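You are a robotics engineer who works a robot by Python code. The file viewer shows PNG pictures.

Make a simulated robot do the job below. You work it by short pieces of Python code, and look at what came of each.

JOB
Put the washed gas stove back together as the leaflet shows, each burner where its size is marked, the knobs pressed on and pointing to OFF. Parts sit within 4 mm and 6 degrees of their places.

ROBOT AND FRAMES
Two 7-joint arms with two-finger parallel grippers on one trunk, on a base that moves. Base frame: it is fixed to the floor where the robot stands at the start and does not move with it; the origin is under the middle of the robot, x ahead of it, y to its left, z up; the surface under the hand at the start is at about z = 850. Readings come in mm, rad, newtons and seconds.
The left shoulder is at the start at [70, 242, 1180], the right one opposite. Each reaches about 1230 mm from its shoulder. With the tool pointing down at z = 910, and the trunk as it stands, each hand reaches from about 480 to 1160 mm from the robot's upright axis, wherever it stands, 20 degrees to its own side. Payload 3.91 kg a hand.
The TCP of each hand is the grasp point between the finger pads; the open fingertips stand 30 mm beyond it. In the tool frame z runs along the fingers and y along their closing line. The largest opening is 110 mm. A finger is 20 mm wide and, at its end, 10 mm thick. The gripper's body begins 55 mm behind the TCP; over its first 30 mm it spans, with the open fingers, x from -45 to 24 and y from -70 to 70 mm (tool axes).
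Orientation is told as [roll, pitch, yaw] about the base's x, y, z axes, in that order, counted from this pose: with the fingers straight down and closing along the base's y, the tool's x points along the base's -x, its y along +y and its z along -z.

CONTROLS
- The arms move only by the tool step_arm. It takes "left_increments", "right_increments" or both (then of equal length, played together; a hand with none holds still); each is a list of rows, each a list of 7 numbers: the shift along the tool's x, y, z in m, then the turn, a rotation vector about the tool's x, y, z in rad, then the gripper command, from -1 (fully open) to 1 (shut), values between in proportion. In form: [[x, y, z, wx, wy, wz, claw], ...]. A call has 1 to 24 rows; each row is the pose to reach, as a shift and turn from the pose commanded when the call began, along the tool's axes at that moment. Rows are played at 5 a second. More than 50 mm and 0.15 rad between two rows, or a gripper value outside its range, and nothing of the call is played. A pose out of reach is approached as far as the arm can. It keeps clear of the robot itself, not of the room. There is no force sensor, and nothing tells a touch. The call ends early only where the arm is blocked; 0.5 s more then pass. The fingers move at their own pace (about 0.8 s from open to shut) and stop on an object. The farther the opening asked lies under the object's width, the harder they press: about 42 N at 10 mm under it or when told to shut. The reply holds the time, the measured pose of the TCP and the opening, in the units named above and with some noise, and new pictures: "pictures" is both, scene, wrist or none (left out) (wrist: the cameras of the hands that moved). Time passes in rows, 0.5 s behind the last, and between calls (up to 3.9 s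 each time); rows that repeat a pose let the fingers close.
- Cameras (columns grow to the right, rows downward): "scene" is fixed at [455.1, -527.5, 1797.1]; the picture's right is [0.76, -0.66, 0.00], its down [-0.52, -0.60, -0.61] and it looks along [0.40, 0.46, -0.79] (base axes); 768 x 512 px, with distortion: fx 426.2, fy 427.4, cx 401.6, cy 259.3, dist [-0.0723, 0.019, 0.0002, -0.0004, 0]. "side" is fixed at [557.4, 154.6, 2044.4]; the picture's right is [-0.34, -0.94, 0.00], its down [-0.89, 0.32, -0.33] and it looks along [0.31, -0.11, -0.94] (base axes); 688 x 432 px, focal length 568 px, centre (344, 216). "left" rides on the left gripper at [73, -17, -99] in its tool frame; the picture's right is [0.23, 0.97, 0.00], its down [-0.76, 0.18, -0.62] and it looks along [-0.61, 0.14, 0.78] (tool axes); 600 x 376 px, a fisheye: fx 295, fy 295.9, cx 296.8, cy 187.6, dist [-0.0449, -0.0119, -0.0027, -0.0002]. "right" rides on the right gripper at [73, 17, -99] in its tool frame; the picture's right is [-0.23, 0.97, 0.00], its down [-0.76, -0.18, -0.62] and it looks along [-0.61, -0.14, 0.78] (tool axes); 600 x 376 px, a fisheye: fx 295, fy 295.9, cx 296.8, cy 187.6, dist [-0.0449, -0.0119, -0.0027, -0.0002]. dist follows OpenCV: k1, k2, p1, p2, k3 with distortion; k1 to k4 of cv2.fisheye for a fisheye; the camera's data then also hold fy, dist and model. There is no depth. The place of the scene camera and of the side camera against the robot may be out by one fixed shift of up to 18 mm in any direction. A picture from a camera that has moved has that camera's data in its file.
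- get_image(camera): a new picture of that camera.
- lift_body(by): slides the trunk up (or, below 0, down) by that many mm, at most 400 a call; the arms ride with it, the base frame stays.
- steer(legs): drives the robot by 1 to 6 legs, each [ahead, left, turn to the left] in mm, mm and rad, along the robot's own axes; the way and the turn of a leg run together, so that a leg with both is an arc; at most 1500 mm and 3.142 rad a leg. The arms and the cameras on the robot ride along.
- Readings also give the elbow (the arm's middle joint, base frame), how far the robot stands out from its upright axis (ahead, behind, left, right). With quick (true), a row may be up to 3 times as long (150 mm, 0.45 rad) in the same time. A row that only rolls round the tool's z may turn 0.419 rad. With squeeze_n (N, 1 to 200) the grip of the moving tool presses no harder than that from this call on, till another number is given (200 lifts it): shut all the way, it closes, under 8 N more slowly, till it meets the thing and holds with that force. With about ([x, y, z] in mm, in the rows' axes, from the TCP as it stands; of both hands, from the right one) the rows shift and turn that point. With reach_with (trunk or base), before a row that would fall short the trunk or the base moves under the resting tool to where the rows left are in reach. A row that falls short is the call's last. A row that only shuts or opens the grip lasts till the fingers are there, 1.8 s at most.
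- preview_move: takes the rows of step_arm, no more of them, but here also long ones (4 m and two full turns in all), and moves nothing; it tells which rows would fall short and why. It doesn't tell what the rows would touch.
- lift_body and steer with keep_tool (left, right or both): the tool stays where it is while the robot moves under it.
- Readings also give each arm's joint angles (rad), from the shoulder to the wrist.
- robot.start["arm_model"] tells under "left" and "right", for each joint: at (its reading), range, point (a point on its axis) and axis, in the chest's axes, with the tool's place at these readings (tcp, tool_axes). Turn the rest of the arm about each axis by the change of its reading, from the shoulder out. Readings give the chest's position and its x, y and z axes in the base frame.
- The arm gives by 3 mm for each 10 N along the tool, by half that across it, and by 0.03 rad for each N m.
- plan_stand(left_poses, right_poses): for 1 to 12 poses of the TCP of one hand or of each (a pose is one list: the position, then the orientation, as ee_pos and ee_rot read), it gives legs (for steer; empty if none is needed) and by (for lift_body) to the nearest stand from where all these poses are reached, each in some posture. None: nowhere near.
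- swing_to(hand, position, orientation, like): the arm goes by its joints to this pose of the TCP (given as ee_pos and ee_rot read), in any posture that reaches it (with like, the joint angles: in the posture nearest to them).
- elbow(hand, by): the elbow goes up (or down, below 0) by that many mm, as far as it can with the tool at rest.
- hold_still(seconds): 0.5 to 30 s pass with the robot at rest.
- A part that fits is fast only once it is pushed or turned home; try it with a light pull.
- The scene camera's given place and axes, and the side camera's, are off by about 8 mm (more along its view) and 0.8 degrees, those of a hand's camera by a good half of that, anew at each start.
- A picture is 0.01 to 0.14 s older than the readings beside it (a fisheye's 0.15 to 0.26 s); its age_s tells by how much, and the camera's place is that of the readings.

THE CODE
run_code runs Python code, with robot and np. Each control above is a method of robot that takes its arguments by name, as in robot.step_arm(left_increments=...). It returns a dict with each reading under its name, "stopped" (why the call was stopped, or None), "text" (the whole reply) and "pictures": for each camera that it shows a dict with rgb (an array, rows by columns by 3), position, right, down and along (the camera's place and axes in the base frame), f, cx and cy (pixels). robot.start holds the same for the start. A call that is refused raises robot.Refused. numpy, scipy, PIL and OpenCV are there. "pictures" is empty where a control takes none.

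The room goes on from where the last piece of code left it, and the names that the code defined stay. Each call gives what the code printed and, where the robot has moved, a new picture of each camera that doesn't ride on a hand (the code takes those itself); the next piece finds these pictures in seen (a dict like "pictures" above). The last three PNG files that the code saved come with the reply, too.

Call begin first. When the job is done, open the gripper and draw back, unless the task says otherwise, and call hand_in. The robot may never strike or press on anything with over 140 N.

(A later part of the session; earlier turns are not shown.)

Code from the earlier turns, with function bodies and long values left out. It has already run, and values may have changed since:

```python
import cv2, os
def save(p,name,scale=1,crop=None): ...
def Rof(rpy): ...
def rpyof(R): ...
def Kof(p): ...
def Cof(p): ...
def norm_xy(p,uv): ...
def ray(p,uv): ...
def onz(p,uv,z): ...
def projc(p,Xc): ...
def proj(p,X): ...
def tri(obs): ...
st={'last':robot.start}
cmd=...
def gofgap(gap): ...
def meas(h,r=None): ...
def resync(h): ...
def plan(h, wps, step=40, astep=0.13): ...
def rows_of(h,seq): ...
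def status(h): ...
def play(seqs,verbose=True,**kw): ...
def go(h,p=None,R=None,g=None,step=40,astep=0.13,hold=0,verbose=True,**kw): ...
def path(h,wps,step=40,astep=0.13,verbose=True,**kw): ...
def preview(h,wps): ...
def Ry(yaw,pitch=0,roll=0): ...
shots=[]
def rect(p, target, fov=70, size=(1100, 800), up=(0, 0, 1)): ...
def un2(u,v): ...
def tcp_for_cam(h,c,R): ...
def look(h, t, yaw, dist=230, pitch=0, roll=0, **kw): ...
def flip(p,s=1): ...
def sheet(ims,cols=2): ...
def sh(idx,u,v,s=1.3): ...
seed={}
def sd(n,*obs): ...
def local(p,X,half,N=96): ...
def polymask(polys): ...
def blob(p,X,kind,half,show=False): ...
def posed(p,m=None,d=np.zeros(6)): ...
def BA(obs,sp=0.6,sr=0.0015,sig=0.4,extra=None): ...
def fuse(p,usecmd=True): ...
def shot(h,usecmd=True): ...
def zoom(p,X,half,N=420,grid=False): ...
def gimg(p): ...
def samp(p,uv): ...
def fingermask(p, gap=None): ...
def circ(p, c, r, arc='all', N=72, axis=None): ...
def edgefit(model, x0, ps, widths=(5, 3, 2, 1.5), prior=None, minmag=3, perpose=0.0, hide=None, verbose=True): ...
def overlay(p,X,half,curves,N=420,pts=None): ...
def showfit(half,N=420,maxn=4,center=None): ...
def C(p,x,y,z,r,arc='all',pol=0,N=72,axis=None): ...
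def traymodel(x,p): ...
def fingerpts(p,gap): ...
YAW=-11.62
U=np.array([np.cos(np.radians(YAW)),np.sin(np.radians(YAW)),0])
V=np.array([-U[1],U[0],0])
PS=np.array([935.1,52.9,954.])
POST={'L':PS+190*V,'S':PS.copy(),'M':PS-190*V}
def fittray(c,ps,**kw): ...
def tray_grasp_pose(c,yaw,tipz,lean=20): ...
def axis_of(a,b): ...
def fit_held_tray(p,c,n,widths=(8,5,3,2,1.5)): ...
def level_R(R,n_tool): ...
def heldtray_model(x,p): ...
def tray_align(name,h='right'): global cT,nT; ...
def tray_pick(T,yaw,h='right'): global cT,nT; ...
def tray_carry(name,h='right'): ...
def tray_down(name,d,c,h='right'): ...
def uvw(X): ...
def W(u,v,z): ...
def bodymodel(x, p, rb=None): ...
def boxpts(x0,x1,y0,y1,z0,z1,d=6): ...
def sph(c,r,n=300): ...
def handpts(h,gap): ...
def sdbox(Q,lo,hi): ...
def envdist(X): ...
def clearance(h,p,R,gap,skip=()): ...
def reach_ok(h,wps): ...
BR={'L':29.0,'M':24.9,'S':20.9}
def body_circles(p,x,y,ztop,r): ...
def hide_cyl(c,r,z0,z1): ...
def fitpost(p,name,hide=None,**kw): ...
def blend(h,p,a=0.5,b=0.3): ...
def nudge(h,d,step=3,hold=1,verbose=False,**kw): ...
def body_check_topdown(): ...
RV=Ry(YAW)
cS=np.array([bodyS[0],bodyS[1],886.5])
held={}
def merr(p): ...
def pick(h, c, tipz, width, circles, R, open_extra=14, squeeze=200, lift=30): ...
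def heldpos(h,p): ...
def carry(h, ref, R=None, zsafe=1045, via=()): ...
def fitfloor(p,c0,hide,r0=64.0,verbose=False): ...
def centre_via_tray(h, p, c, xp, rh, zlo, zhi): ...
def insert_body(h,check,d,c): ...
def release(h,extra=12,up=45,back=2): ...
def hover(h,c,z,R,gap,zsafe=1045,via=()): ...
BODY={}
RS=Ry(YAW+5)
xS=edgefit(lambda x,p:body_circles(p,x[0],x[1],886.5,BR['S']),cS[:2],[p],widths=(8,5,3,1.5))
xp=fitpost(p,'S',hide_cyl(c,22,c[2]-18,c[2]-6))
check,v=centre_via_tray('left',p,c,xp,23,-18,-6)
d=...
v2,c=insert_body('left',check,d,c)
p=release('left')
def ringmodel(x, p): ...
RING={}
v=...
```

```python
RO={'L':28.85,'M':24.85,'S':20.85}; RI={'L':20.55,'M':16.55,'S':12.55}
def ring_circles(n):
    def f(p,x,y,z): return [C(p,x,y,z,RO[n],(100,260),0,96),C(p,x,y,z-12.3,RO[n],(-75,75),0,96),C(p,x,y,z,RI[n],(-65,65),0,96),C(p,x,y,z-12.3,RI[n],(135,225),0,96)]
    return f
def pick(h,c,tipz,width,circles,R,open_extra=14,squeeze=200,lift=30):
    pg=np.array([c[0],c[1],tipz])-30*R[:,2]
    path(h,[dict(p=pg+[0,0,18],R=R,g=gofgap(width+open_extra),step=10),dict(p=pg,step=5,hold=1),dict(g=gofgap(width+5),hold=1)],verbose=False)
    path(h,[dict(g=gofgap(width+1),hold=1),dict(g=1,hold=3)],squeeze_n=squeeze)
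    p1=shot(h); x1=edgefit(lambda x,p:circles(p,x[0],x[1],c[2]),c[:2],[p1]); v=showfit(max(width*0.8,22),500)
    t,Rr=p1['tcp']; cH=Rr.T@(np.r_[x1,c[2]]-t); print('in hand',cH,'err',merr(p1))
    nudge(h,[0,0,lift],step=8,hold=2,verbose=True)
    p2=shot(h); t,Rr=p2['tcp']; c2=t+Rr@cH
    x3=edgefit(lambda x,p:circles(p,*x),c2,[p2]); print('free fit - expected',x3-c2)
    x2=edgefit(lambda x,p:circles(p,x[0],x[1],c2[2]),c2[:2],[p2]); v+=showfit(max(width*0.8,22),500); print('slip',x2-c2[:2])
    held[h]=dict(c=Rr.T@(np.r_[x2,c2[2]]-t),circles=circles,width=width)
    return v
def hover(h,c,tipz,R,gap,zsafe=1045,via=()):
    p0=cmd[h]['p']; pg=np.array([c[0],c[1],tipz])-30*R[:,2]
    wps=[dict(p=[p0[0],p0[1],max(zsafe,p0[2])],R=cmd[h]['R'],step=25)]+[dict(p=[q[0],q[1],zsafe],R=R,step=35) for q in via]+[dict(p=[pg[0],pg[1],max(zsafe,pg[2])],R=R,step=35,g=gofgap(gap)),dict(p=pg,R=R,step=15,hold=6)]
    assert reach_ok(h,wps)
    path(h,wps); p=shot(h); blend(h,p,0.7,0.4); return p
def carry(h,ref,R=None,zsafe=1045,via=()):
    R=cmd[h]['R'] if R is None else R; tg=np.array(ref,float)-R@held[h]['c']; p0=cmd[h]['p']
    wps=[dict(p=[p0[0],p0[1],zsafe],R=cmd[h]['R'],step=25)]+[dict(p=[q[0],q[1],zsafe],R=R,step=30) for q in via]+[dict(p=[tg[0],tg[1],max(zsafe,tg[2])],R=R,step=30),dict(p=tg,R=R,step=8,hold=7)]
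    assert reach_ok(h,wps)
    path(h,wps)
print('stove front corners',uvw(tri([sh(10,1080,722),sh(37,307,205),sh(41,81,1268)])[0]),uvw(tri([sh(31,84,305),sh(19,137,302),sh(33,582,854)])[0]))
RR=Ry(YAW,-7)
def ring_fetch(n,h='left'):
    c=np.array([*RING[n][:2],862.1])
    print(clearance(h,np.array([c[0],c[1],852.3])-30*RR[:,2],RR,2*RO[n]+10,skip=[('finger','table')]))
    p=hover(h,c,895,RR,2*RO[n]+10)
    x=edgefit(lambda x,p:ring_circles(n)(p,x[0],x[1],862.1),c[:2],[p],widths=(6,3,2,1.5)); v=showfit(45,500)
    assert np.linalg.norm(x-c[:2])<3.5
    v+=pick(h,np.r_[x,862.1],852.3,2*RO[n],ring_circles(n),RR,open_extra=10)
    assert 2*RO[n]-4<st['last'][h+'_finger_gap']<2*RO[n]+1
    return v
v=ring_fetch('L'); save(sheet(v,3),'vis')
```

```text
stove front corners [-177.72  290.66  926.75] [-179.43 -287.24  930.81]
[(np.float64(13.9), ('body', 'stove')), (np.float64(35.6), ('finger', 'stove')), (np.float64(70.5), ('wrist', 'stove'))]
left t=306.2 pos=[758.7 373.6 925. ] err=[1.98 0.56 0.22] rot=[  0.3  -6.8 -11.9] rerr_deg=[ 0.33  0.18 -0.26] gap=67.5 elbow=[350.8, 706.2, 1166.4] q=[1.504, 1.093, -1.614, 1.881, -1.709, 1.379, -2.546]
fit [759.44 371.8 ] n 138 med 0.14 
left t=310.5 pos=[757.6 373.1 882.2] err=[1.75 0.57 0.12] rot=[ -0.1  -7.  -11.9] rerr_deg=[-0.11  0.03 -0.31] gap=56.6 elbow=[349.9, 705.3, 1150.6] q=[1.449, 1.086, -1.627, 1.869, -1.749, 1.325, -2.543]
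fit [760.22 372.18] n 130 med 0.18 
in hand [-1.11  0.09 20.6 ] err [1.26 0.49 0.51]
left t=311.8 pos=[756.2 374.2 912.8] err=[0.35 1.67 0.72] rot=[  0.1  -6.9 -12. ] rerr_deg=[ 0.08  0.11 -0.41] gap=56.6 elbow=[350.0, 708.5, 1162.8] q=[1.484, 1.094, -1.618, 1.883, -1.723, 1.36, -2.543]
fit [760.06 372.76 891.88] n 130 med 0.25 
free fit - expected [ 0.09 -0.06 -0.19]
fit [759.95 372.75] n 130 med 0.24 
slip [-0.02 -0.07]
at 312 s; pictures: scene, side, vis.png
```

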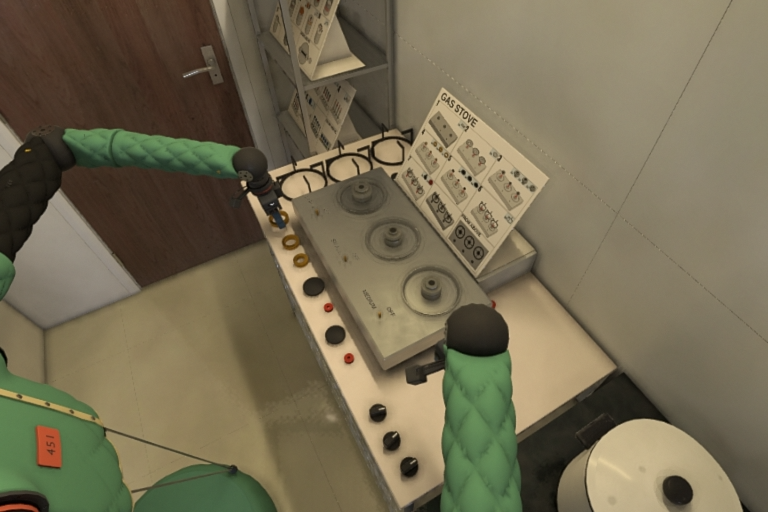

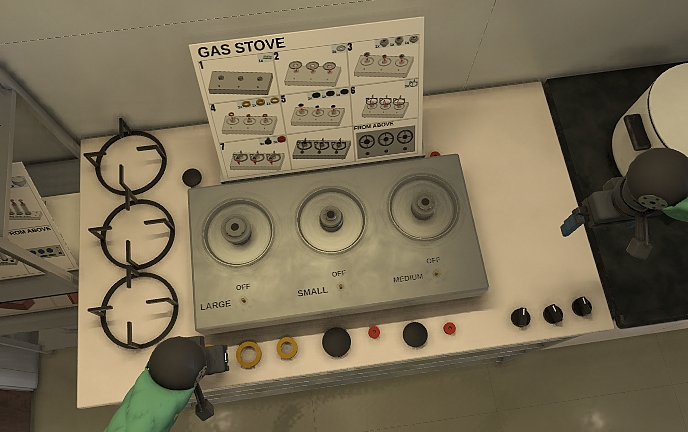

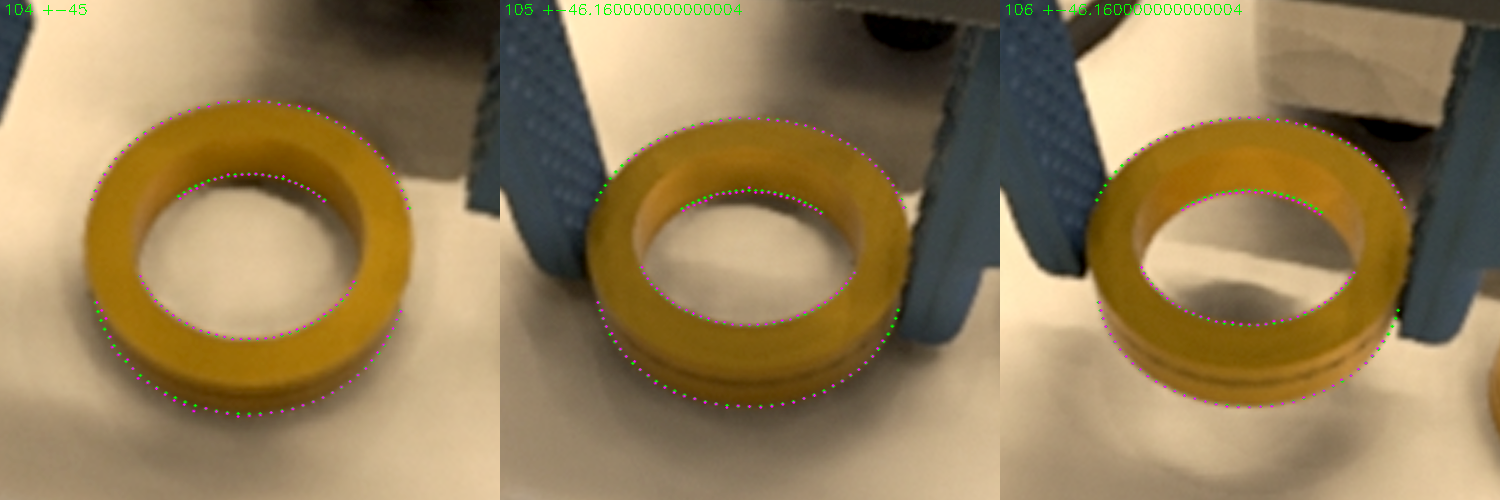

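```python
def hide_ring(c,ro,ri,z0,z1):
    def f(p):
        m=hide_cyl(c,ro+0.5,z0,z1)(p); a=np.ones_like(m)
        for z in(z0,z1):
            b=np.zeros_like(m); cv2.fillConvexPoly(b,np.round(proj(p,circ(p,[c[0],c[1],z],ri)[0])*8).astype(np.int32),1,shift=3); a&=b
        return m&(1-a)
    return f
ZB=972.6
def ring_check(n,h='left'):
    p=shot(h); c=heldpos(h,p)
    hd=hide_ring(c,RO[n],RI[n],c[2]-12.3,c[2])
    x=edgefit(lambda x,p:[C(p,x[0],x[1],ZB,7.95,'all',1,60)],POST[n][:2],[p],hide=hd,widths=(5,3,2,1.5)); 
    d=np.r_[x-c[:2],0]; print('ring top',c,'body',x,'d',d,'err',merr(p))
    return d,c,p,showfit(40,500)
carry('left',[*POST['L'][:2],989],RR)
d,c,p,v=ring_check('L'); save(sheet(v,1),'vis')
```

```text
left t=318.0 pos=[ 968.6  238.9 1009.3] err=[-1.24 -0.82 -0.01] rot=[  0.1  -6.9 -12. ] rerr_deg=[ 0.08  0.11 -0.41] gap=56.6 elbow=[524.8, 535.5, 1199.8] q=[1.588, 0.639, -1.56, 1.328, -1.625, 1.48, -2.656]
fit [972.78 239.16] n 128 med 0.26 
held drift [-0.09  0.08]
fit [975.02 239.8 ] n 60 med 0.13 
ring top [972.78 239.16 989.52] body [975.02 239.8 ] d [2.24 0.64 0.  ] err [-0.7   0.1   0.79]
at 318 s; pictures: scene, side, vis.png
```

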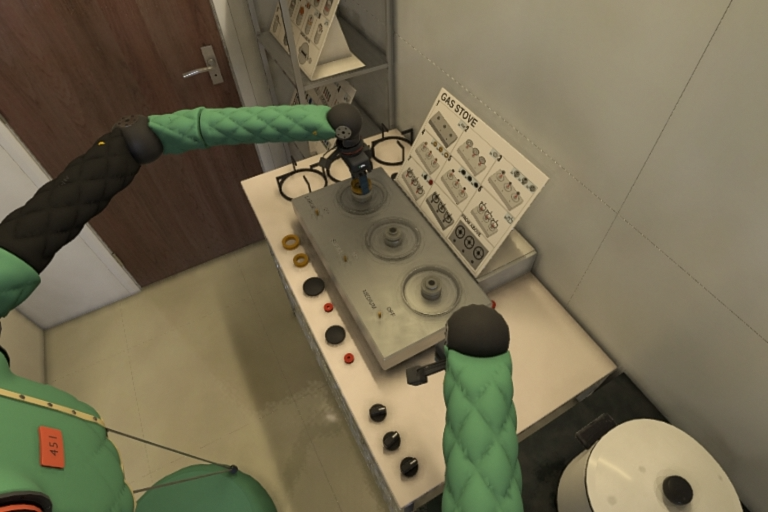

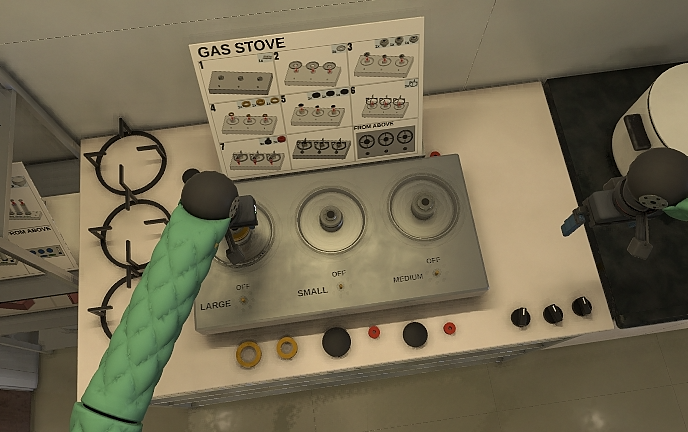

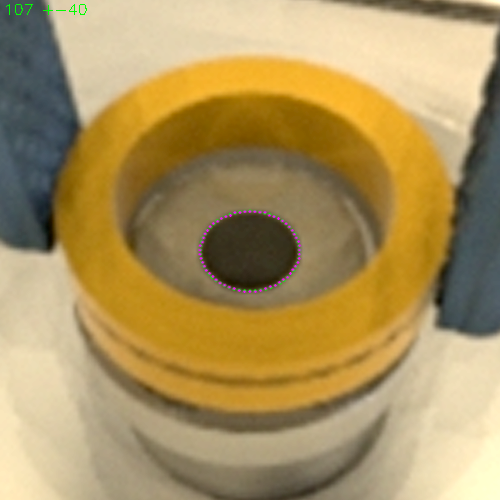

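```python
ZB=973.5
def ring_place(n,h='left'):
    v=[]
    for i in range(4):
        d,c,p,vv=ring_check(n,h)
        if np.linalg.norm(d)<0.55: break
        nudge(h,d*0.8,hold=3)
    v+=vv; e0=merr(p)
    nudge(h,d*0.5+[0,0,977.3-c[2]],step=1.5,hold=1)
    p=shot(h,usecmd=False); c=heldpos(h,p); print('ring top',c,'err change',merr(p)-e0); v.append(zoom(p,c-[0,0,10],40,500))
    return c,v
c,v=ring_place('L'); save(sheet(v,2),'vis')
```

```text
fit [972.77 239.19] n 128 med 0.26 
held drift [-0.1   0.12]
fit [974.33 239.8 ] n 60 med 0.12 
ring top [972.77 239.19 989.52] body [974.33 239.8 ] d [1.56 0.61 0.  ] err [-0.7   0.1   0.79]
fit [974.7  240.09] n 129 med 0.24 
held drift [-0.1   0.09]
fit [974.55 239.82] n 60 med 0.13 
ring top [974.7  240.09 989.96] body [974.55 239.82] d [-0.15 -0.27  0.  ] err [0.31 0.78 1.44]
fit [973.74 240.09] n 98 med 0.29 
held drift [0.18 0.02]
ring top [973.74 240.09 981.99] err change [-1.28 -0.01  4.21]
at 321 s; pictures: scene, side, vis.png
```

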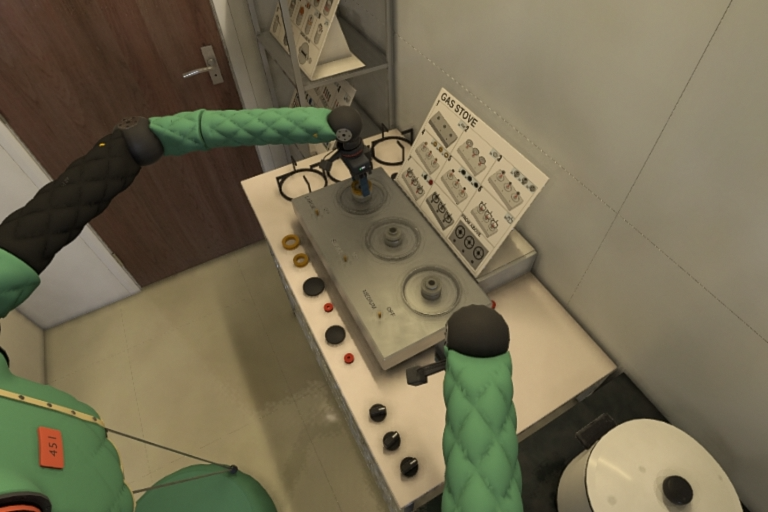

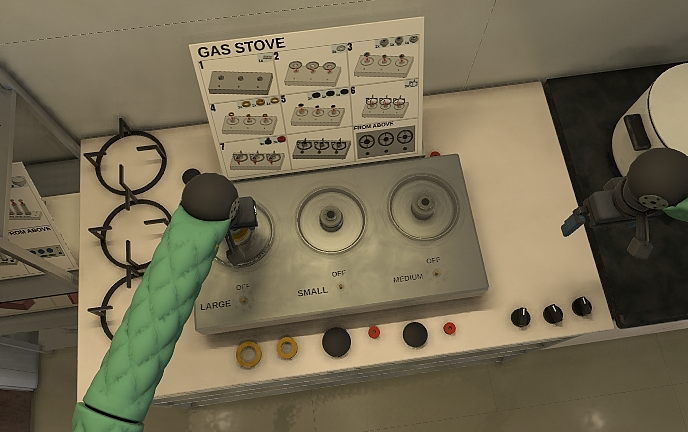

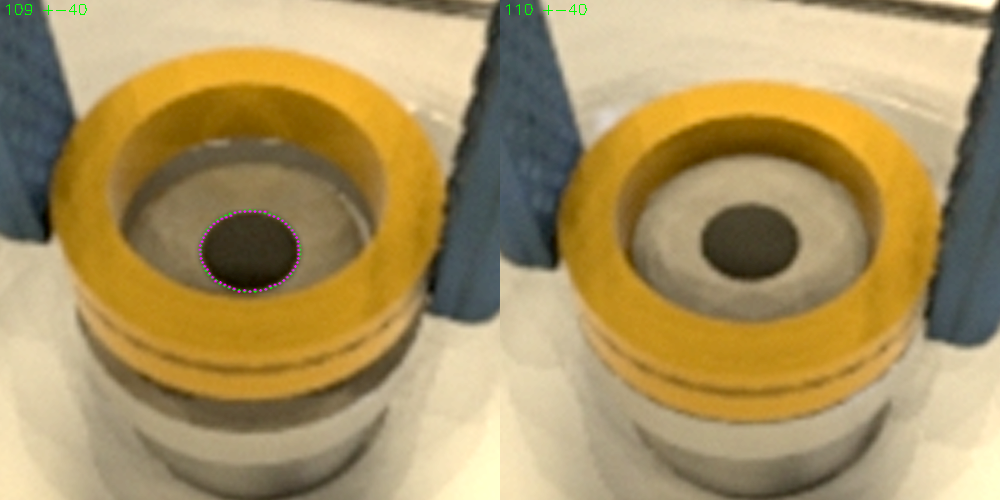

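```python
def ring_verify(n,p):
    x=edgefit(lambda x,p:ring_circles(n)(p,*x)[:3],[*POST[n][:2],979.5],[p]); v=showfit(40,500)
    hd=hide_ring(x,RO[n],RI[n],x[2]-3,x[2])
    y=edgefit(lambda y,p:[C(p,x[0]+y[0]*V[0],x[1]+y[0]*V[1],y[1],7.95,'all',1,60)],[0,973.5],[p],hide=hd); print('ring top',x,'boss top below ring top by',x[2]-y[1],'side offset',y[0])
    return v
p=release('left',extra=10,back=3); v=ring_verify('L',p)
v+=ring_fetch('M')[2:]
carry('left',[*POST['M'][:2],989],RR)
c,v2=ring_place('M'); save(sheet(v+v2,2),'vis')
```

```text
fit [974.54 239.1  981.97] n 116 med 0.37 
fit [  0.06 974.67] n 60 med 0.35 
ring top [974.54 239.1  981.97] boss top below ring top by 7.292556913950648 side offset 0.061863170020854966
[(np.float64(11.7), ('body', 'stove')), (np.float64(32.8), ('finger', 'stove')), (np.float64(68.8), ('wrist', 'stove'))]
left t=328.4 pos=[744.1 298.2 924.6] err=[-0.06  0.29 -0.18] rot=[  0.2  -7.1 -11.3] rerr_deg=[ 0.15 -0.14  0.3 ] gap=59.7 elbow=[386.3, 682.7, 1168.1] q=[1.51, 1.014, -1.625, 1.946, -1.735, 1.388, -2.391]
fit [747.22 296.99] n 139 med 0.23 
left t=332.6 pos=[744.5 298.2 881.6] err=[ 0.86  0.48 -0.48] rot=[  0.1  -7.  -11.9] rerr_deg=[ 0.11 -0.01 -0.28] gap=49.1 elbow=[392.1, 676.7, 1146.5] q=[1.457, 1.004, -1.641, 1.93, -1.782, 1.342, -2.396]
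fit [747.26 297.89] n 130 med 0.17 
in hand [-1.27  0.18 20.38] err [-0.12  1.1   0.15]
left t=333.9 pos=[744.9 297.8 911.3] err=[ 1.26  0.08 -0.78] rot=[  0.1  -7.  -11.9] rerr_deg=[ 0.11 -0.01 -0.28] gap=49.1 elbow=[388.7, 682.0, 1159.5] q=[1.485, 1.009, -1.618, 1.941, -1.749, 1.382, -2.4]
fit [747.18 297.1  892.51] n 130 med 0.13 
free fit - expected [-0.55 -0.01  0.84]
fit [747.71 297.13] n 129 med 0.37 
slip [-0.02  0.02]
left t=341.2 pos=[ 892.  -133.7 1008.6] err=[-1.15 -1.05 -0.48] rot=[  0.1  -7.  -11.9] rerr_deg=[ 0.11 -0.01 -0.28] gap=49.1 elbow=[608.1, 309.5, 1199.8] q=[1.6, 0.192, -1.576, 1.314, -1.649, 1.499, -2.224]
fit [ 896.28 -133.65] n 127 med 0.38 
held drift [-0.03 -0.04]
fit [ 896.57 -132.57] n 43 med 0.12 
ring top [ 896.28 -133.65  989.16] body [ 896.57 -132.57] d [0.29 1.07 0.  ] err [-0.79 -0.65  0.24]
fit [ 897.16 -132.59] n 129 med 0.37 
held drift [-0.06 -0.13]
fit [ 896.83 -132.63] n 40 med 0.13 
ring top [ 897.16 -132.59  988.84] body [ 896.83 -132.63] d [-0.33 -0.04  0.  ] err [ 0.24 -0.19 -0.24]
fit [ 897.42 -132.28] n 109 med 0.19 
held drift [ 0.2  -0.06]
ring top [ 897.42 -132.28  981.17] err change [0.08 0.31 3.95]
at 344 s; pictures: scene, side, vis.png
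```

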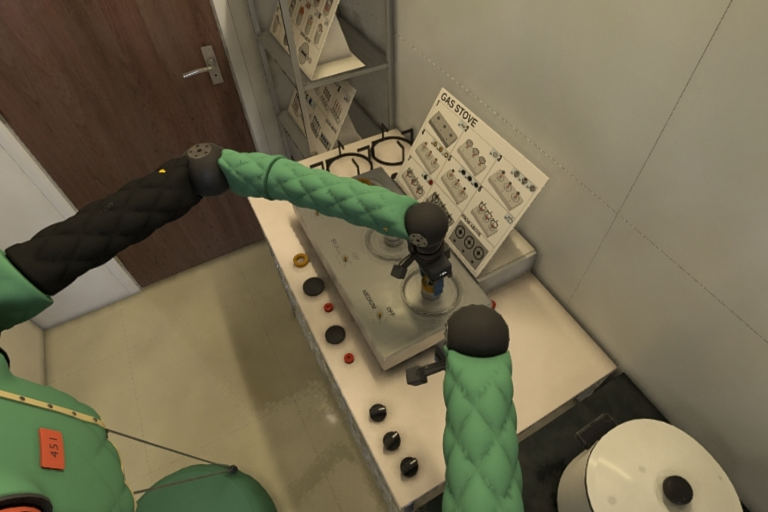

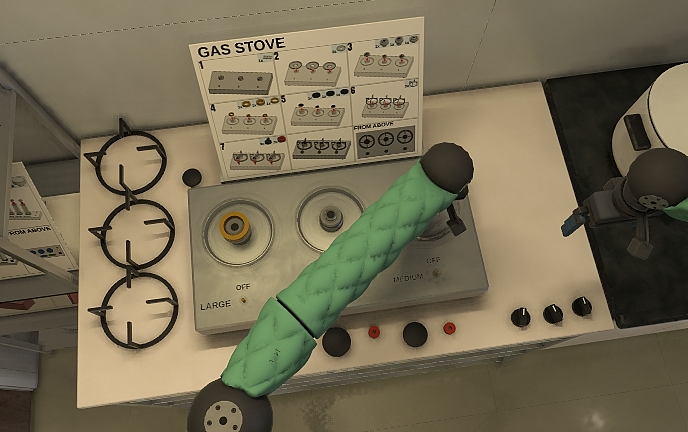

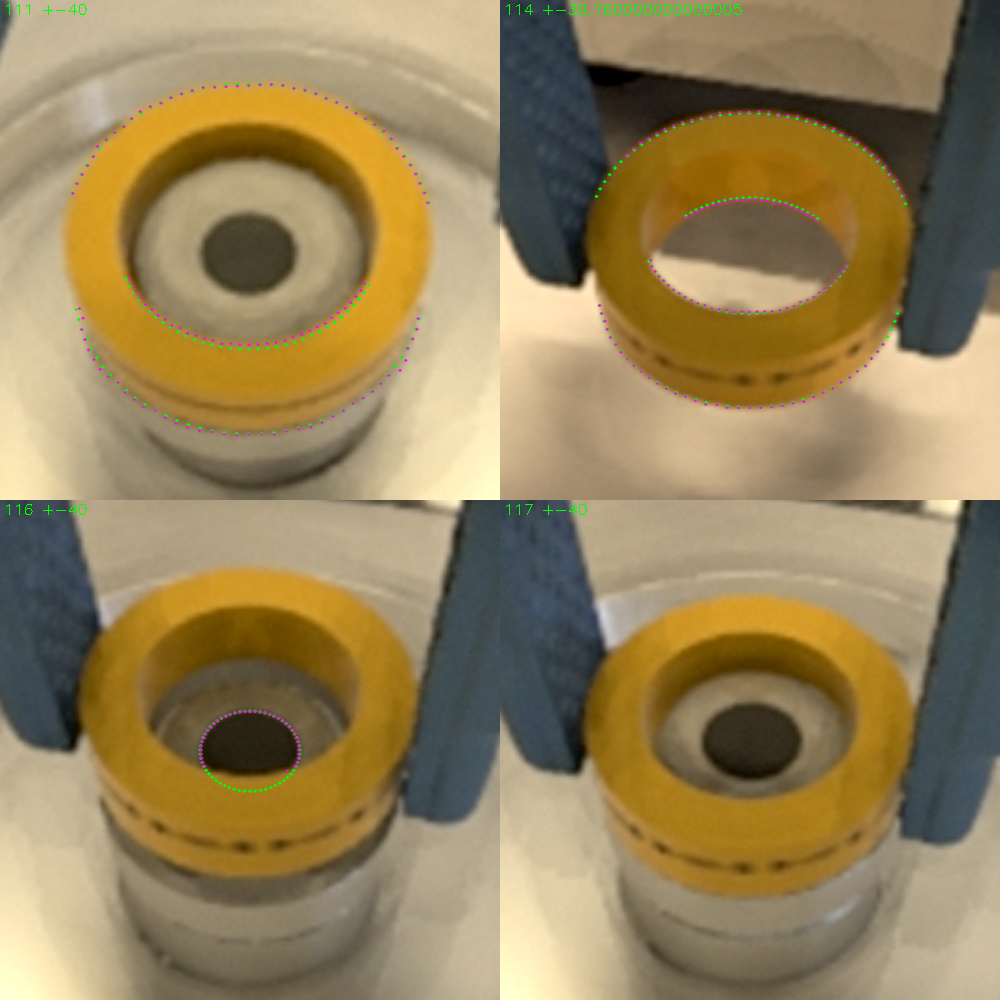

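```python
p=release('left',extra=10,back=3); v=ring_verify('M',p)
v+=ring_fetch('S')[2:]
ZB=974.0
carry('left',[*POST['S'][:2],989],RR)
c,v2=ring_place('S'); save(sheet(v+v2,2),'vis')
```

```text
fit [ 896.74 -131.26  981.34] n 110 med 0.22 
fit [ -0.27 973.82] n 60 med 0.25 
ring top [ 896.74 -131.26  981.34] boss top below ring top by 7.52210467726195 side offset -0.2737698283626321
[(np.float64(10.5), ('body', 'stove')), (np.float64(31.0), ('finger', 'stove')), (np.float64(67.8), ('wrist', 'stove'))]
left t=352.6 pos=[730.2 220.3 922.9] err=[-0.03 -0.99 -1.88] rot=[ -0.1  -7.3 -11.9] rerr_deg=[-0.12 -0.32 -0.25] gap=52.0 elbow=[429.9, 648.0, 1160.1] q=[1.513, 0.913, -1.627, 1.988, -1.752, 1.407, -2.257]
fit [733.23 221.  ] n 139 med 0.24 
left t=356.6 pos=[729.5 221.8 881.8] err=[-0.15  0.07 -0.28] rot=[  0.2  -7.  -11.4] rerr_deg=[ 0.16 -0.08  0.24] gap=40.1 elbow=[429.1, 644.0, 1141.7] q=[1.464, 0.906, -1.646, 1.974, -1.799, 1.372, -2.246]
fit [733.09 221.1 ] n 123 med 0.18 
in hand [-1.6   0.11 20.18] err [-0.85  0.05 -0.21]
left t=357.9 pos=[729.9 220.5 911.5] err=[ 0.25 -1.23 -0.58] rot=[  0.1  -6.9 -11.4] rerr_deg=[0.14 0.1  0.23] gap=40.1 elbow=[429.6, 646.5, 1155.8] q=[1.492, 0.909, -1.623, 1.983, -1.765, 1.407, -2.25]
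fit [733.32 220.54 893.09] n 125 med 0.15 
free fit - expected [-0.52 -0.04  0.78]
fit [733.91 220.55] n 124 med 0.26 
slip [ 0.07 -0.03]
left t=363.5 pos=[ 932.8   54.3 1008.6] err=[ 1.75  0.66 -0.24] rot=[ -0.1  -7.  -11.4] rerr_deg=[-0.05  0.02  0.21] gap=40.1 elbow=[573.2, 441.4, 1198.2] q=[1.587, 0.447, -1.559, 1.389, -1.649, 1.496, -2.396]
fit [936.23  53.42] n 123 med 0.38 
held drift [-0.1  -0.01]
fit [935.05  54.07] n 23 med 0.12 
ring top [936.23  53.42 989.04] body [935.05  54.07] d [-1.18  0.65  0.  ] err [1.84 0.78 0.06]
fit [934.52  53.91] n 125 med 0.33 
held drift [-0.21 -0.05]
fit [933.89  53.55] n 25 med 0.11 
ring top [934.52  53.91 988.5 ] body [933.89  53.55] d [-0.63 -0.36  0.  ] err [ 0.87  0.81 -0.75]
fit [934.44  54.39] n 125 med 0.29 
held drift [-0.21 -0.04]
fit [935.32  54.58] n 29 med 0.1 
ring top [934.44  54.39 989.14] body [935.32  54.58] d [0.88 0.19 0.  ] err [1.49 1.95 0.21]
fit [934.44  53.44] n 123 med 0.28 
held drift [-0.2  -0.03]
fit [934.51  53.89] n 26 med 0.11 
ring top [934.44  53.44 989.41] body [934.51  53.89] d [0.08 0.45 0.  ] err [0.43 0.31 0.61]
fit [934.72  53.84] n 119 med 0.41 
held drift [0.03 0.04]
ring top [934.72  53.84 982.63] err change [-0.17 -0.06  5.12]
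at 368 s; pictures: scene, side, vis.png
```

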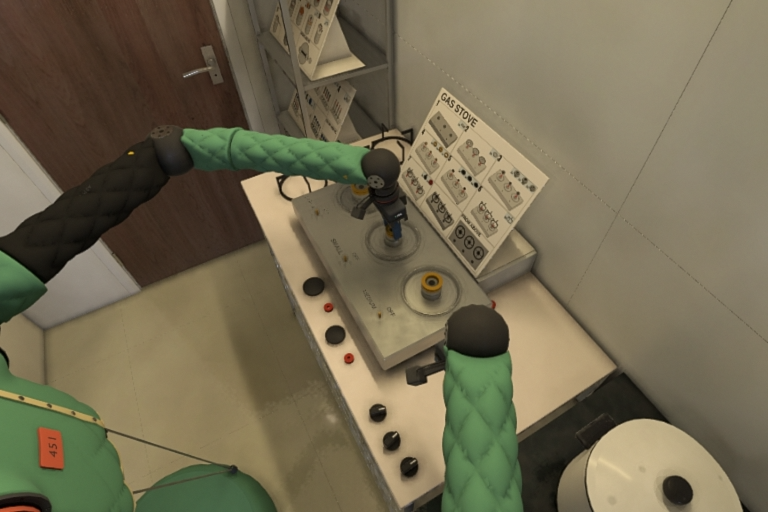

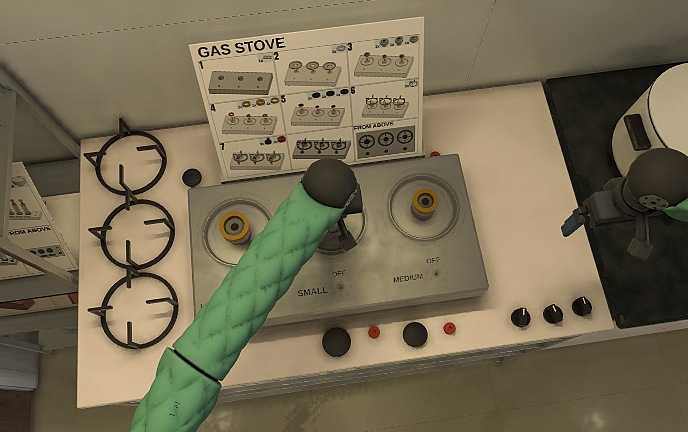

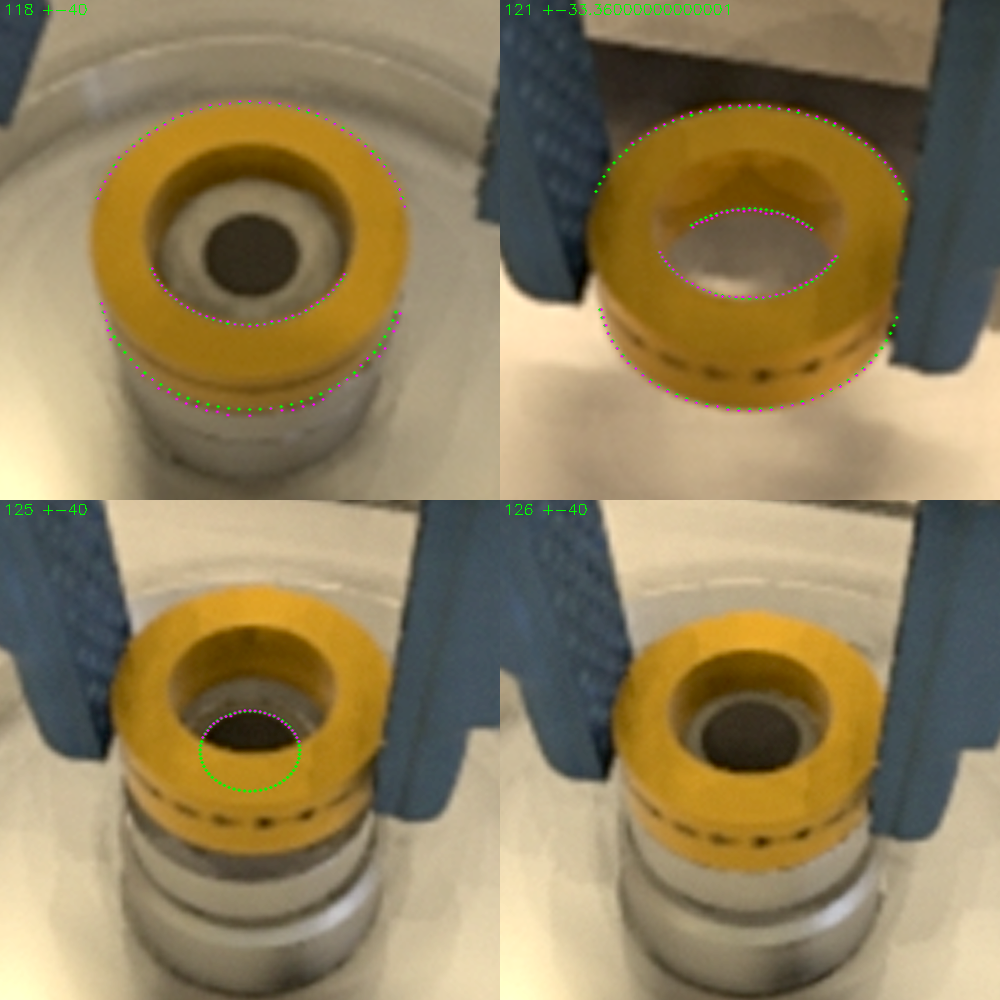

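```python
p=release('left',extra=10,back=3); v=ring_verify('S',p)
go('left',[860,80,1070],RV,g=-1,verbose=False)
pa=look('left',POST['S']+[0,0,10],YAW,230,pitch=-50,step=20)
pb=look('left',POST['L']+[0,0,10],YAW,230,pitch=-50,step=20)
v=[zoom(pa,POST['M']+[0,0,5],42,500),zoom(pa,POST['S']+[0,0,5],42,500),zoom(pb,POST['L']+[0,0,5],42,500)][::-1]
v+=[zoom(shots[40],[712,122,853],36,500),zoom(shots[32],[671,-34,853],36,500),zoom(shots[37],[712,122,853],36,500)]
save(sheet(v,3),'vis')
capS0=onz(*sh(12,1290,1190),858); print(capS0,uvw(capS0))
```

```text
fit [936.8   53.72 980.02] n 115 med 0.16 
fit [ -0.02 971.68] n 48 med 0.11 
ring top [936.8   53.72 980.02] boss top below ring top by 8.33281293864809 side offset -0.01731646326064975
128 left [ 843.2   75.  1030.1] err [ 0.05 -0.06 -0.32] elbow [503.6, 570.3, 1169.7] q [1.518, 0.716, -1.573, 1.976, -2.442, 1.173, -1.899]
129 left [ 881.2  261.8 1029.3] err [-0.22  0.63 -1.12] elbow [402.8, 672.8, 1173.6] q [1.508, 0.977, -1.56, 1.913, -2.314, 0.942, -2.162]
[1161.64  308.38  858.  ] [170.44 295.87 858.  ]
at 377 s; pictures: scene, side, vis.png
```

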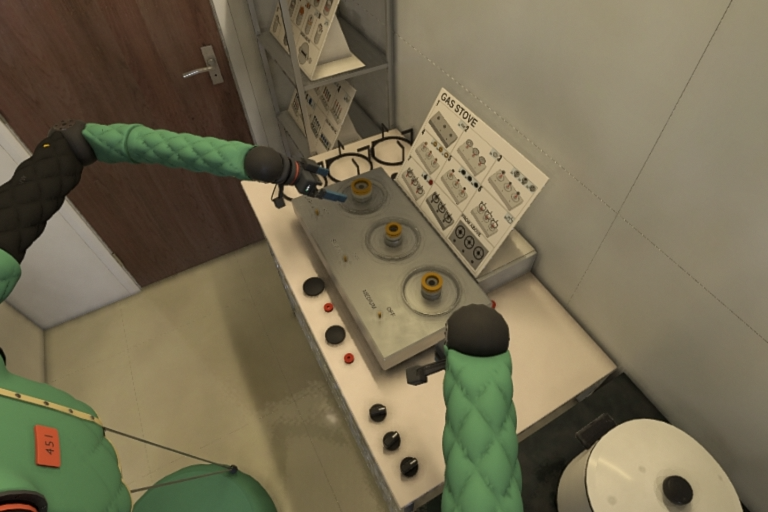

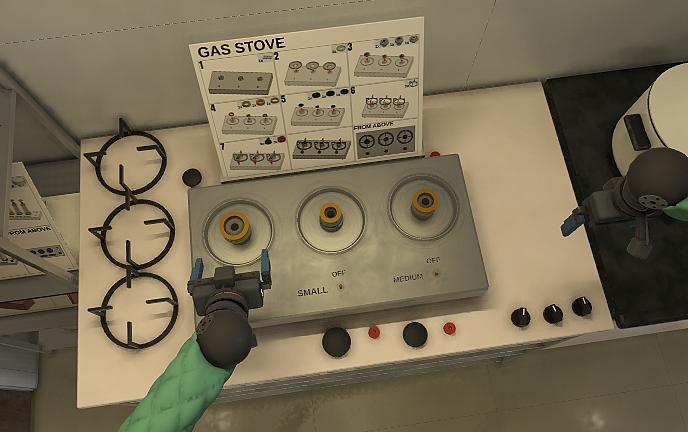

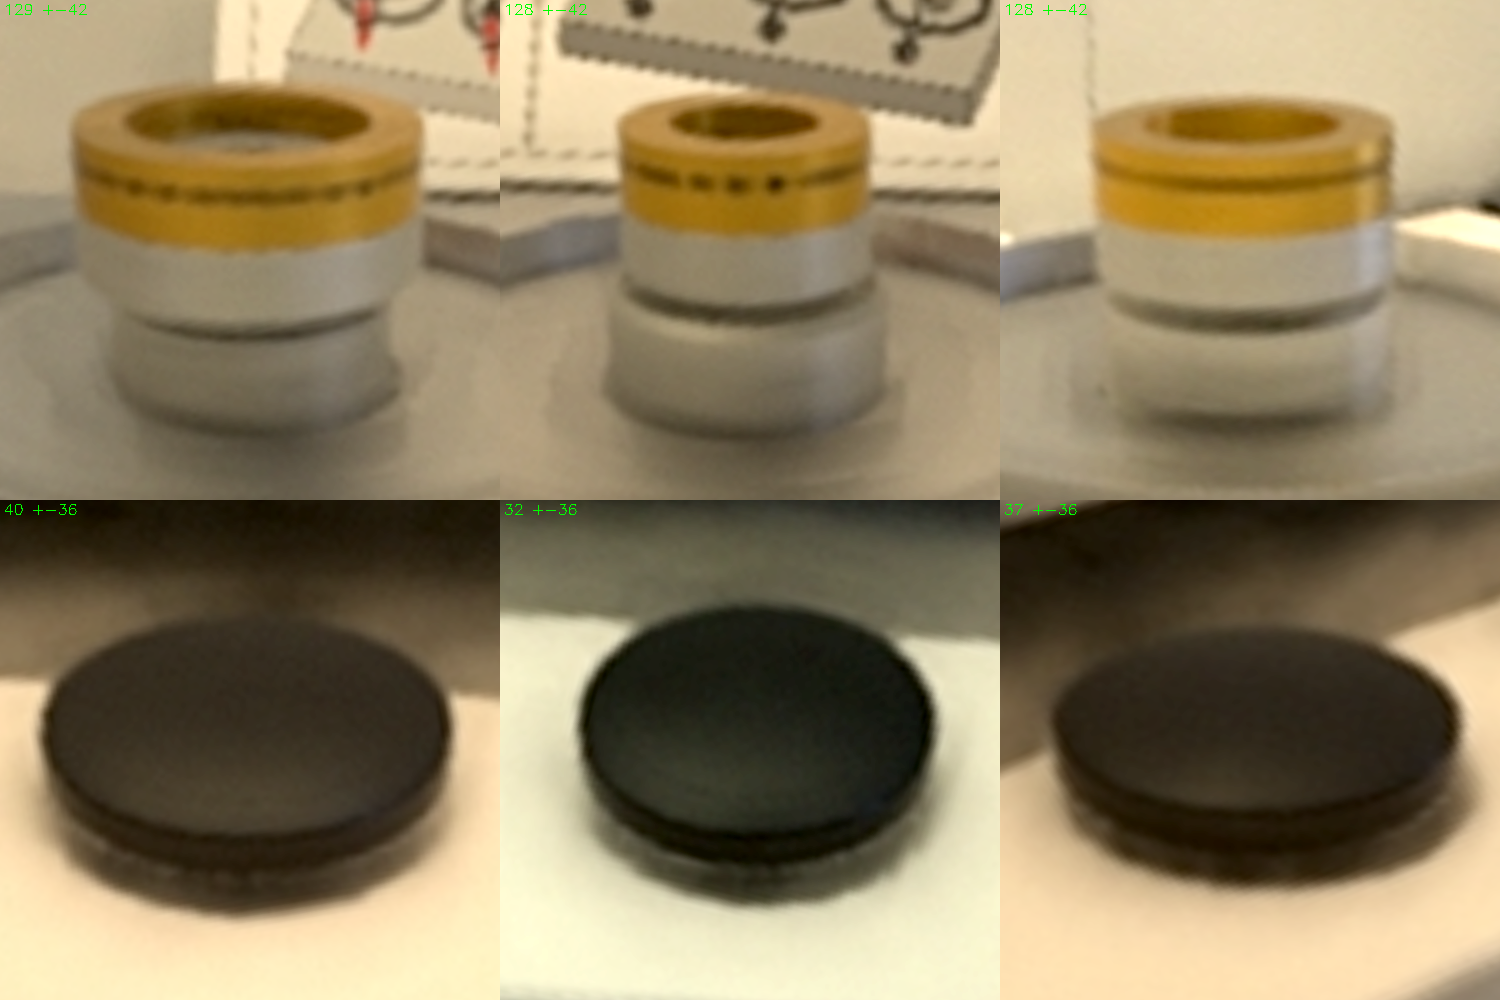

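```python
def capmodel(x,p): return [C(p,x[0],x[1],x[2],x[3],(92,268),1,96),C(p,x[0],x[1],x[4],x[3],(-85,85),1,96)]
v=[];CAP={}
for n,c0,r,ids in(('L',[712,122],29.5,[9,13,14,15,42,35,25,26]),('M',[670.7,-34],25.5,[25,26,27,28,13,36,35])):
    CAP[n]=edgefit(capmodel,[*c0,859,r,854],[shots[i] for i in ids],perpose=0.5,widths=(5,3,1.5,1)); v+=showfit(40,400,3)
save(sheet(v,3),'vis')
_env=envdist
def envdist(X):
    o=_env(X); d=X-PS; Q=np.c_[d@U,d@V,X[:,2]]; o['stove']=sdbox(Q,[-180,-290,850],[110,290,934]); return o
for dy,pt in((0,0),(0,-10),(0,-15),(0,-20),(-15,-15),(15,-15),(-20,-20),(-25,-15)):
    R=Ry(YAW+dy,pt); pg=np.array([capS0[0],capS0[1],853])-30*R[:,2]
    print(dy,pt,clearance('left',pg,R,54,skip=[('finger','table')]),reach_ok('left',[dict(p=W(60,300,1040),R=R),dict(p=pg+[0,0,60],R=R),dict(p=pg,R=R)]))
```

```text
fit [711.5  122.25 858.96  29.13 853.48] n 723 med 0.13 dp [[-0.3, 0.2, -0.1], [-0.3, -0.9, -0.3], [0.2, 0.1, 0.0], [-0.8, 0.6, 0.6], [0.5, 0.6, -0.2], [-0.0, -0.7, -0.4], [0.2, 0.1, 0.1], [0.6, -0.0, 0.3]]
fit [670.91 -33.47 859.36  25.16 854.85] n 628 med 0.13 dp [[-0.1, 0.3, 0.0], [0.3, 0.2, 0.3], [0.1, 0.6, -0.3], [0.0, 0.5, -0.1], [-0.9, -0.8, -0.1], [0.8, -0.2, 0.1], [-0.3, -0.5, 0.0]]
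left hand would fall short: row 2, 3 (row 2: joint 7 at its end (1 is at the shoulder); short by 146.0 mm and 0.017 rad; no clear posture reaches the last pose from here; it does with the base 200.0 mm ahead and 0.0 to the left; with reach_with the robot looks for a place from which the rows are in reach)
0 0 [(np.float64(7.1), ('body', 'box')), (np.float64(11.9), ('body', 'leaf')), (np.float64(25.1), ('wrist', 'leaf'))] False
left hand would fall short: row 2, 3 (row 2: joint 7 at its end (1 is at the shoulder); short by 101.0 mm and 0.0 rad; no clear posture reaches the last pose from here; it does with the base 100.0 mm ahead and 0.0 to the left; with reach_with the robot looks for a place from which the rows are in reach)
0 -10 [(np.float64(3.9), ('body', 'box')), (np.float64(11.9), ('body', 'leaf')), (np.float64(12.7), ('cam', 'stove'))] False
left hand would fall short: row 2, 3 (row 2: joint 7 at its end (1 is at the shoulder); short by 74.0 mm and 0.0 rad; the last pose is in reach with the trunk moved by -50.0 mm; with reach_with the robot looks for a place from which the rows are in reach)
0 -15 [(np.float64(3.2), ('cam', 'stove')), (np.float64(3.9), ('body', 'box')), (np.float64(11.9), ('body', 'leaf'))] False
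left hand would fall short: row 2, 3 (row 2: joint 7 at its end (1 is at the shoulder); short by 47.0 mm and 0.0 rad; another posture of the arm reaches the last pose; with reach_with the robot looks for a place from which the rows are in reach)
0 -20 [(np.float64(-7.5), ('cam', 'stove')), (np.float64(3.9), ('body', 'box')), (np.float64(5.1), ('body', 'stove'))] False
left hand would fall short: row 1, 2, 3 (row 1: joint 7 at its end (1 is at the shoulder); short by 37.0 mm and 0.14 rad; the last pose is in reach with the trunk moved by -100.0 mm; with reach_with the robot looks for a place from which the rows are in reach)
-15 -15 [(np.float64(-1.3), ('body', 'stove')), (np.float64(8.3), ('cam', 'stove')), (np.float64(8.7), ('body', 'leaf'))] False
15 -15 [(np.float64(-3.1), ('body', 'box')), (np.float64(0.6), ('body', 'leaf')), (np.float64(3.2), ('cam', 'stove'))] True
left hand would fall short: row 1, 2, 3 (row 1: joint 7 at its end (1 is at the shoulder); short by 51.0 mm and 0.175 rad; another posture of the arm reaches the last pose; with reach_with the robot looks for a place from which the rows are in reach)
-20 -20 [(np.float64(-9.3), ('body', 'stove')), (np.float64(6.8), ('finger', 'stove')), (np.float64(9.8), ('cam', 'stove'))] False
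left hand would fall short: row 1, 2, 3 (row 1: joint 7 at its end (1 is at the shoulder); short by 66.0 mm and 0.279 rad; no clear posture reaches the last pose from here; it does with the base 100.0 mm ahead and 0.0 to the left; with reach_with the robot looks for a place from which the rows are in reach)
-25 -15 [(np.float64(-5.1), ('body', 'stove')), (np.float64(9.4), ('body', 'leaf')), (np.float64(10.6), ('finger', 'stove'))] False
at 377 s; pictures: scene, side, vis.png
```

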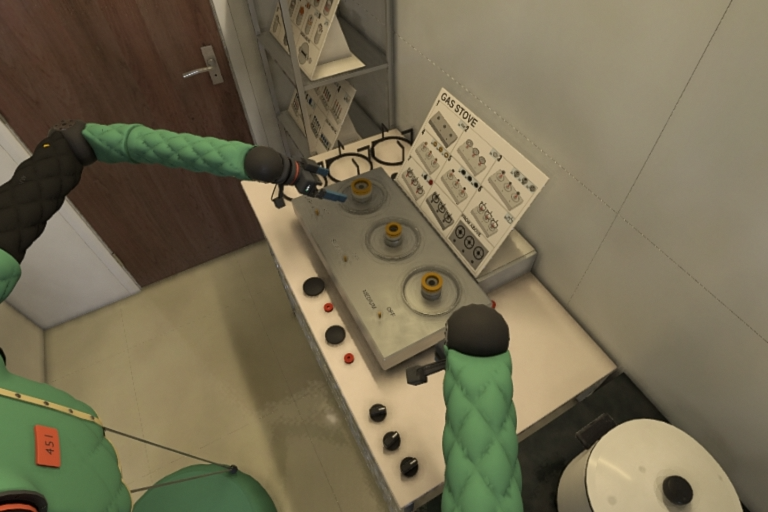

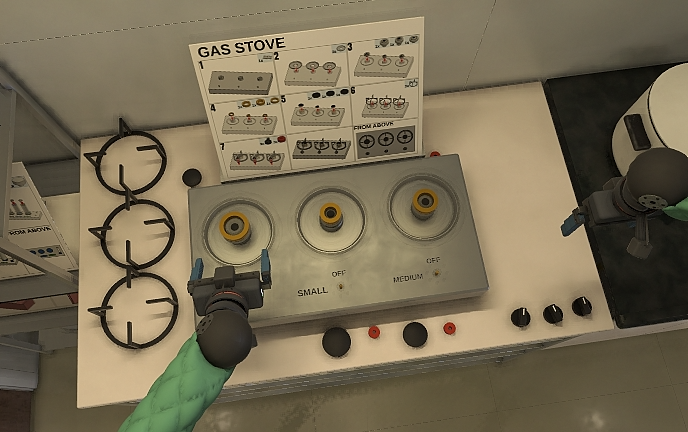

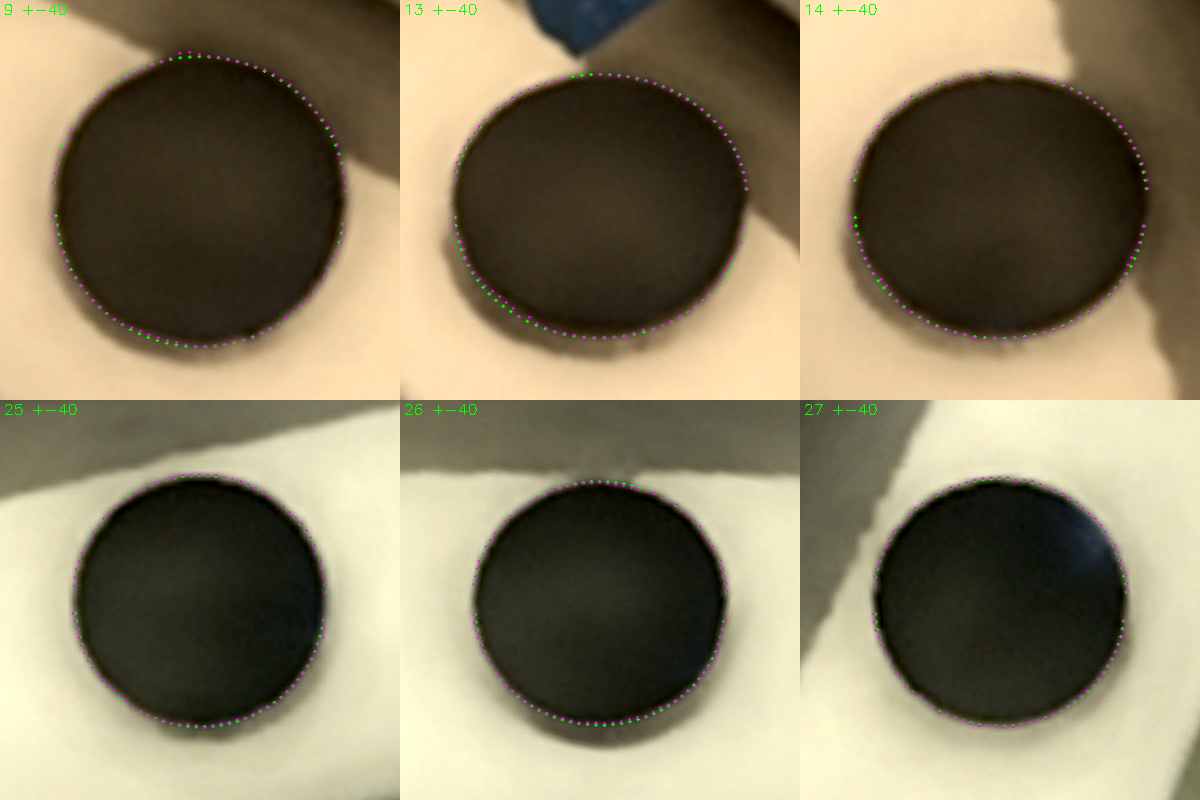

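```python
RC={'L':29.15,'M':25.15,'S':21.15}
def cap_circles(n):
    def f(p,x,y,z): return [C(p,x,y,z,RC[n],(100,260),1,96),C(p,x,y,z-5.0,RC[n],(-78,78),1,96)]
    return f
RCAP=Ry(YAW,-2)
def cap_fetch(n,h='left',R=None):
    R=RCAP if R is None else R
    c=np.array([*CAP[n][:2],859.1])
    print(clearance(h,np.array([c[0],c[1],853.2])-30*R[:,2],R,2*RC[n]+10,skip=[('finger','table')]))
    p=hover(h,c,895,R,2*RC[n]+12)
    x=edgefit(lambda x,p:cap_circles(n)(p,x[0],x[1],859.1),c[:2],[p],widths=(6,3,2,1.5)); v=showfit(45,500)
    assert np.linalg.norm(x-c[:2])<3.5
    v+=pick(h,np.r_[x,859.1],853.2,round(2*RC[n],1),cap_circles(n),R,open_extra=12)
    assert 2*RC[n]-4<st['last'][h+'_finger_gap']<2*RC[n]+1
    return v
ZR=981.0
def cap_check(n,h='left'):
    p=shot(h); c=heldpos(h,p)
    cn=edgefit(lambda x,p:[C(p,x[0],x[1],c[2]-5,RC[n],(-78,78),1,120)],c[:2],[p],widths=(2,1.5))
    hd=hide_cyl(c,RC[n]+0.5,c[2]-5,c[2])
    x=edgefit(lambda x,p:[C(p,x[0],x[1],ZR-12.3,RO[n],(-75,75),0,120)],POST[n][:2],[p],hide=hd,widths=(4,2,1.5))
    d=np.r_[x-cn,0]; print('cap top',c,'near-arc',cn,'ring',x,'d',d,'err',merr(p))
    return d,c,p,showfit(42,500,center=[x[0],x[1],ZR])
go('left',[800,200,1070],RV,step=30,verbose=False)
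v=cap_fetch('L')
carry('left',[*POST['L'][:2],ZR+5+4+5],RCAP)
d,c,p,v2=cap_check('L'); save(sheet(v+v2,2),'vis')
```

```text
[(np.float64(12.4), ('body', 'stove')), (np.float64(42.6), ('finger', 'stove')), (np.float64(67.9), ('wrist', 'stove'))]
left t=383.5 pos=[710.6 122.7 924.1] err=[ 0.13  0.24 -0.88] rot=[ -0.1  -1.7 -11.4] rerr_deg=[0.01 0.34 0.22] gap=69.8 elbow=[492.3, 579.8, 1181.4] q=[1.543, 0.742, -1.684, 1.965, -1.674, 1.435, -2.107]
fit [711.4  122.63] n 83 med 0.25 
left t=387.5 pos=[709.9 121.8 883.1] err=[-0.47 -1.04 -0.08] rot=[ -0.3  -1.8 -11.9] rerr_deg=[-0.3   0.23 -0.31] gap=57.6 elbow=[492.2, 577.6, 1160.3] q=[1.494, 0.735, -1.703, 1.95, -1.728, 1.396, -2.115]
fit [710.32 122.6 ] n 69 med 0.23 
in hand [ 0.55  0.06 24.42] err [-0.46 -0.23  0.52]
left t=388.9 pos=[711.2 121.5 912.8] err=[ 0.83 -1.34 -0.38] rot=[ -0.3  -1.8 -11.9] rerr_deg=[-0.3   0.23 -0.31] gap=57.6 elbow=[490.4, 578.7, 1176.7] q=[1.522, 0.737, -1.691, 1.96, -1.698, 1.419, -2.114]
fit [710.69 122.25 888.43] n 65 med 0.22 
free fit - expected [-0.03  0.06 -0.12]
fit [710.64 122.26] n 65 med 0.22 
slip [-0.08  0.07]
left t=395.0 pos=[ 973.   237.6 1021. ] err=[-0.15 -1.34  1.57] rot=[ -0.3  -1.8 -11.9] rerr_deg=[-0.3   0.23 -0.31] gap=57.6 elbow=[536.8, 517.0, 1222.5] q=[1.621, 0.6, -1.618, 1.26, -1.543, 1.527, -2.69]
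fit [973.17 237.98] n 69 med 0.18 
held drift [ 0.29 -0.05]
fit [973.26 237.5 ] n 38 med 0.28 
fit [973.25 240.12] n 45 med 0.17 
cap top [973.17 237.98 996.26] near-arc [973.26 237.5 ] ring [973.25 240.12] d [-0.01  2.62  0.  ] err [-0.67 -1.34  1.89]
at 395 s; pictures: scene, side, vis.png
```

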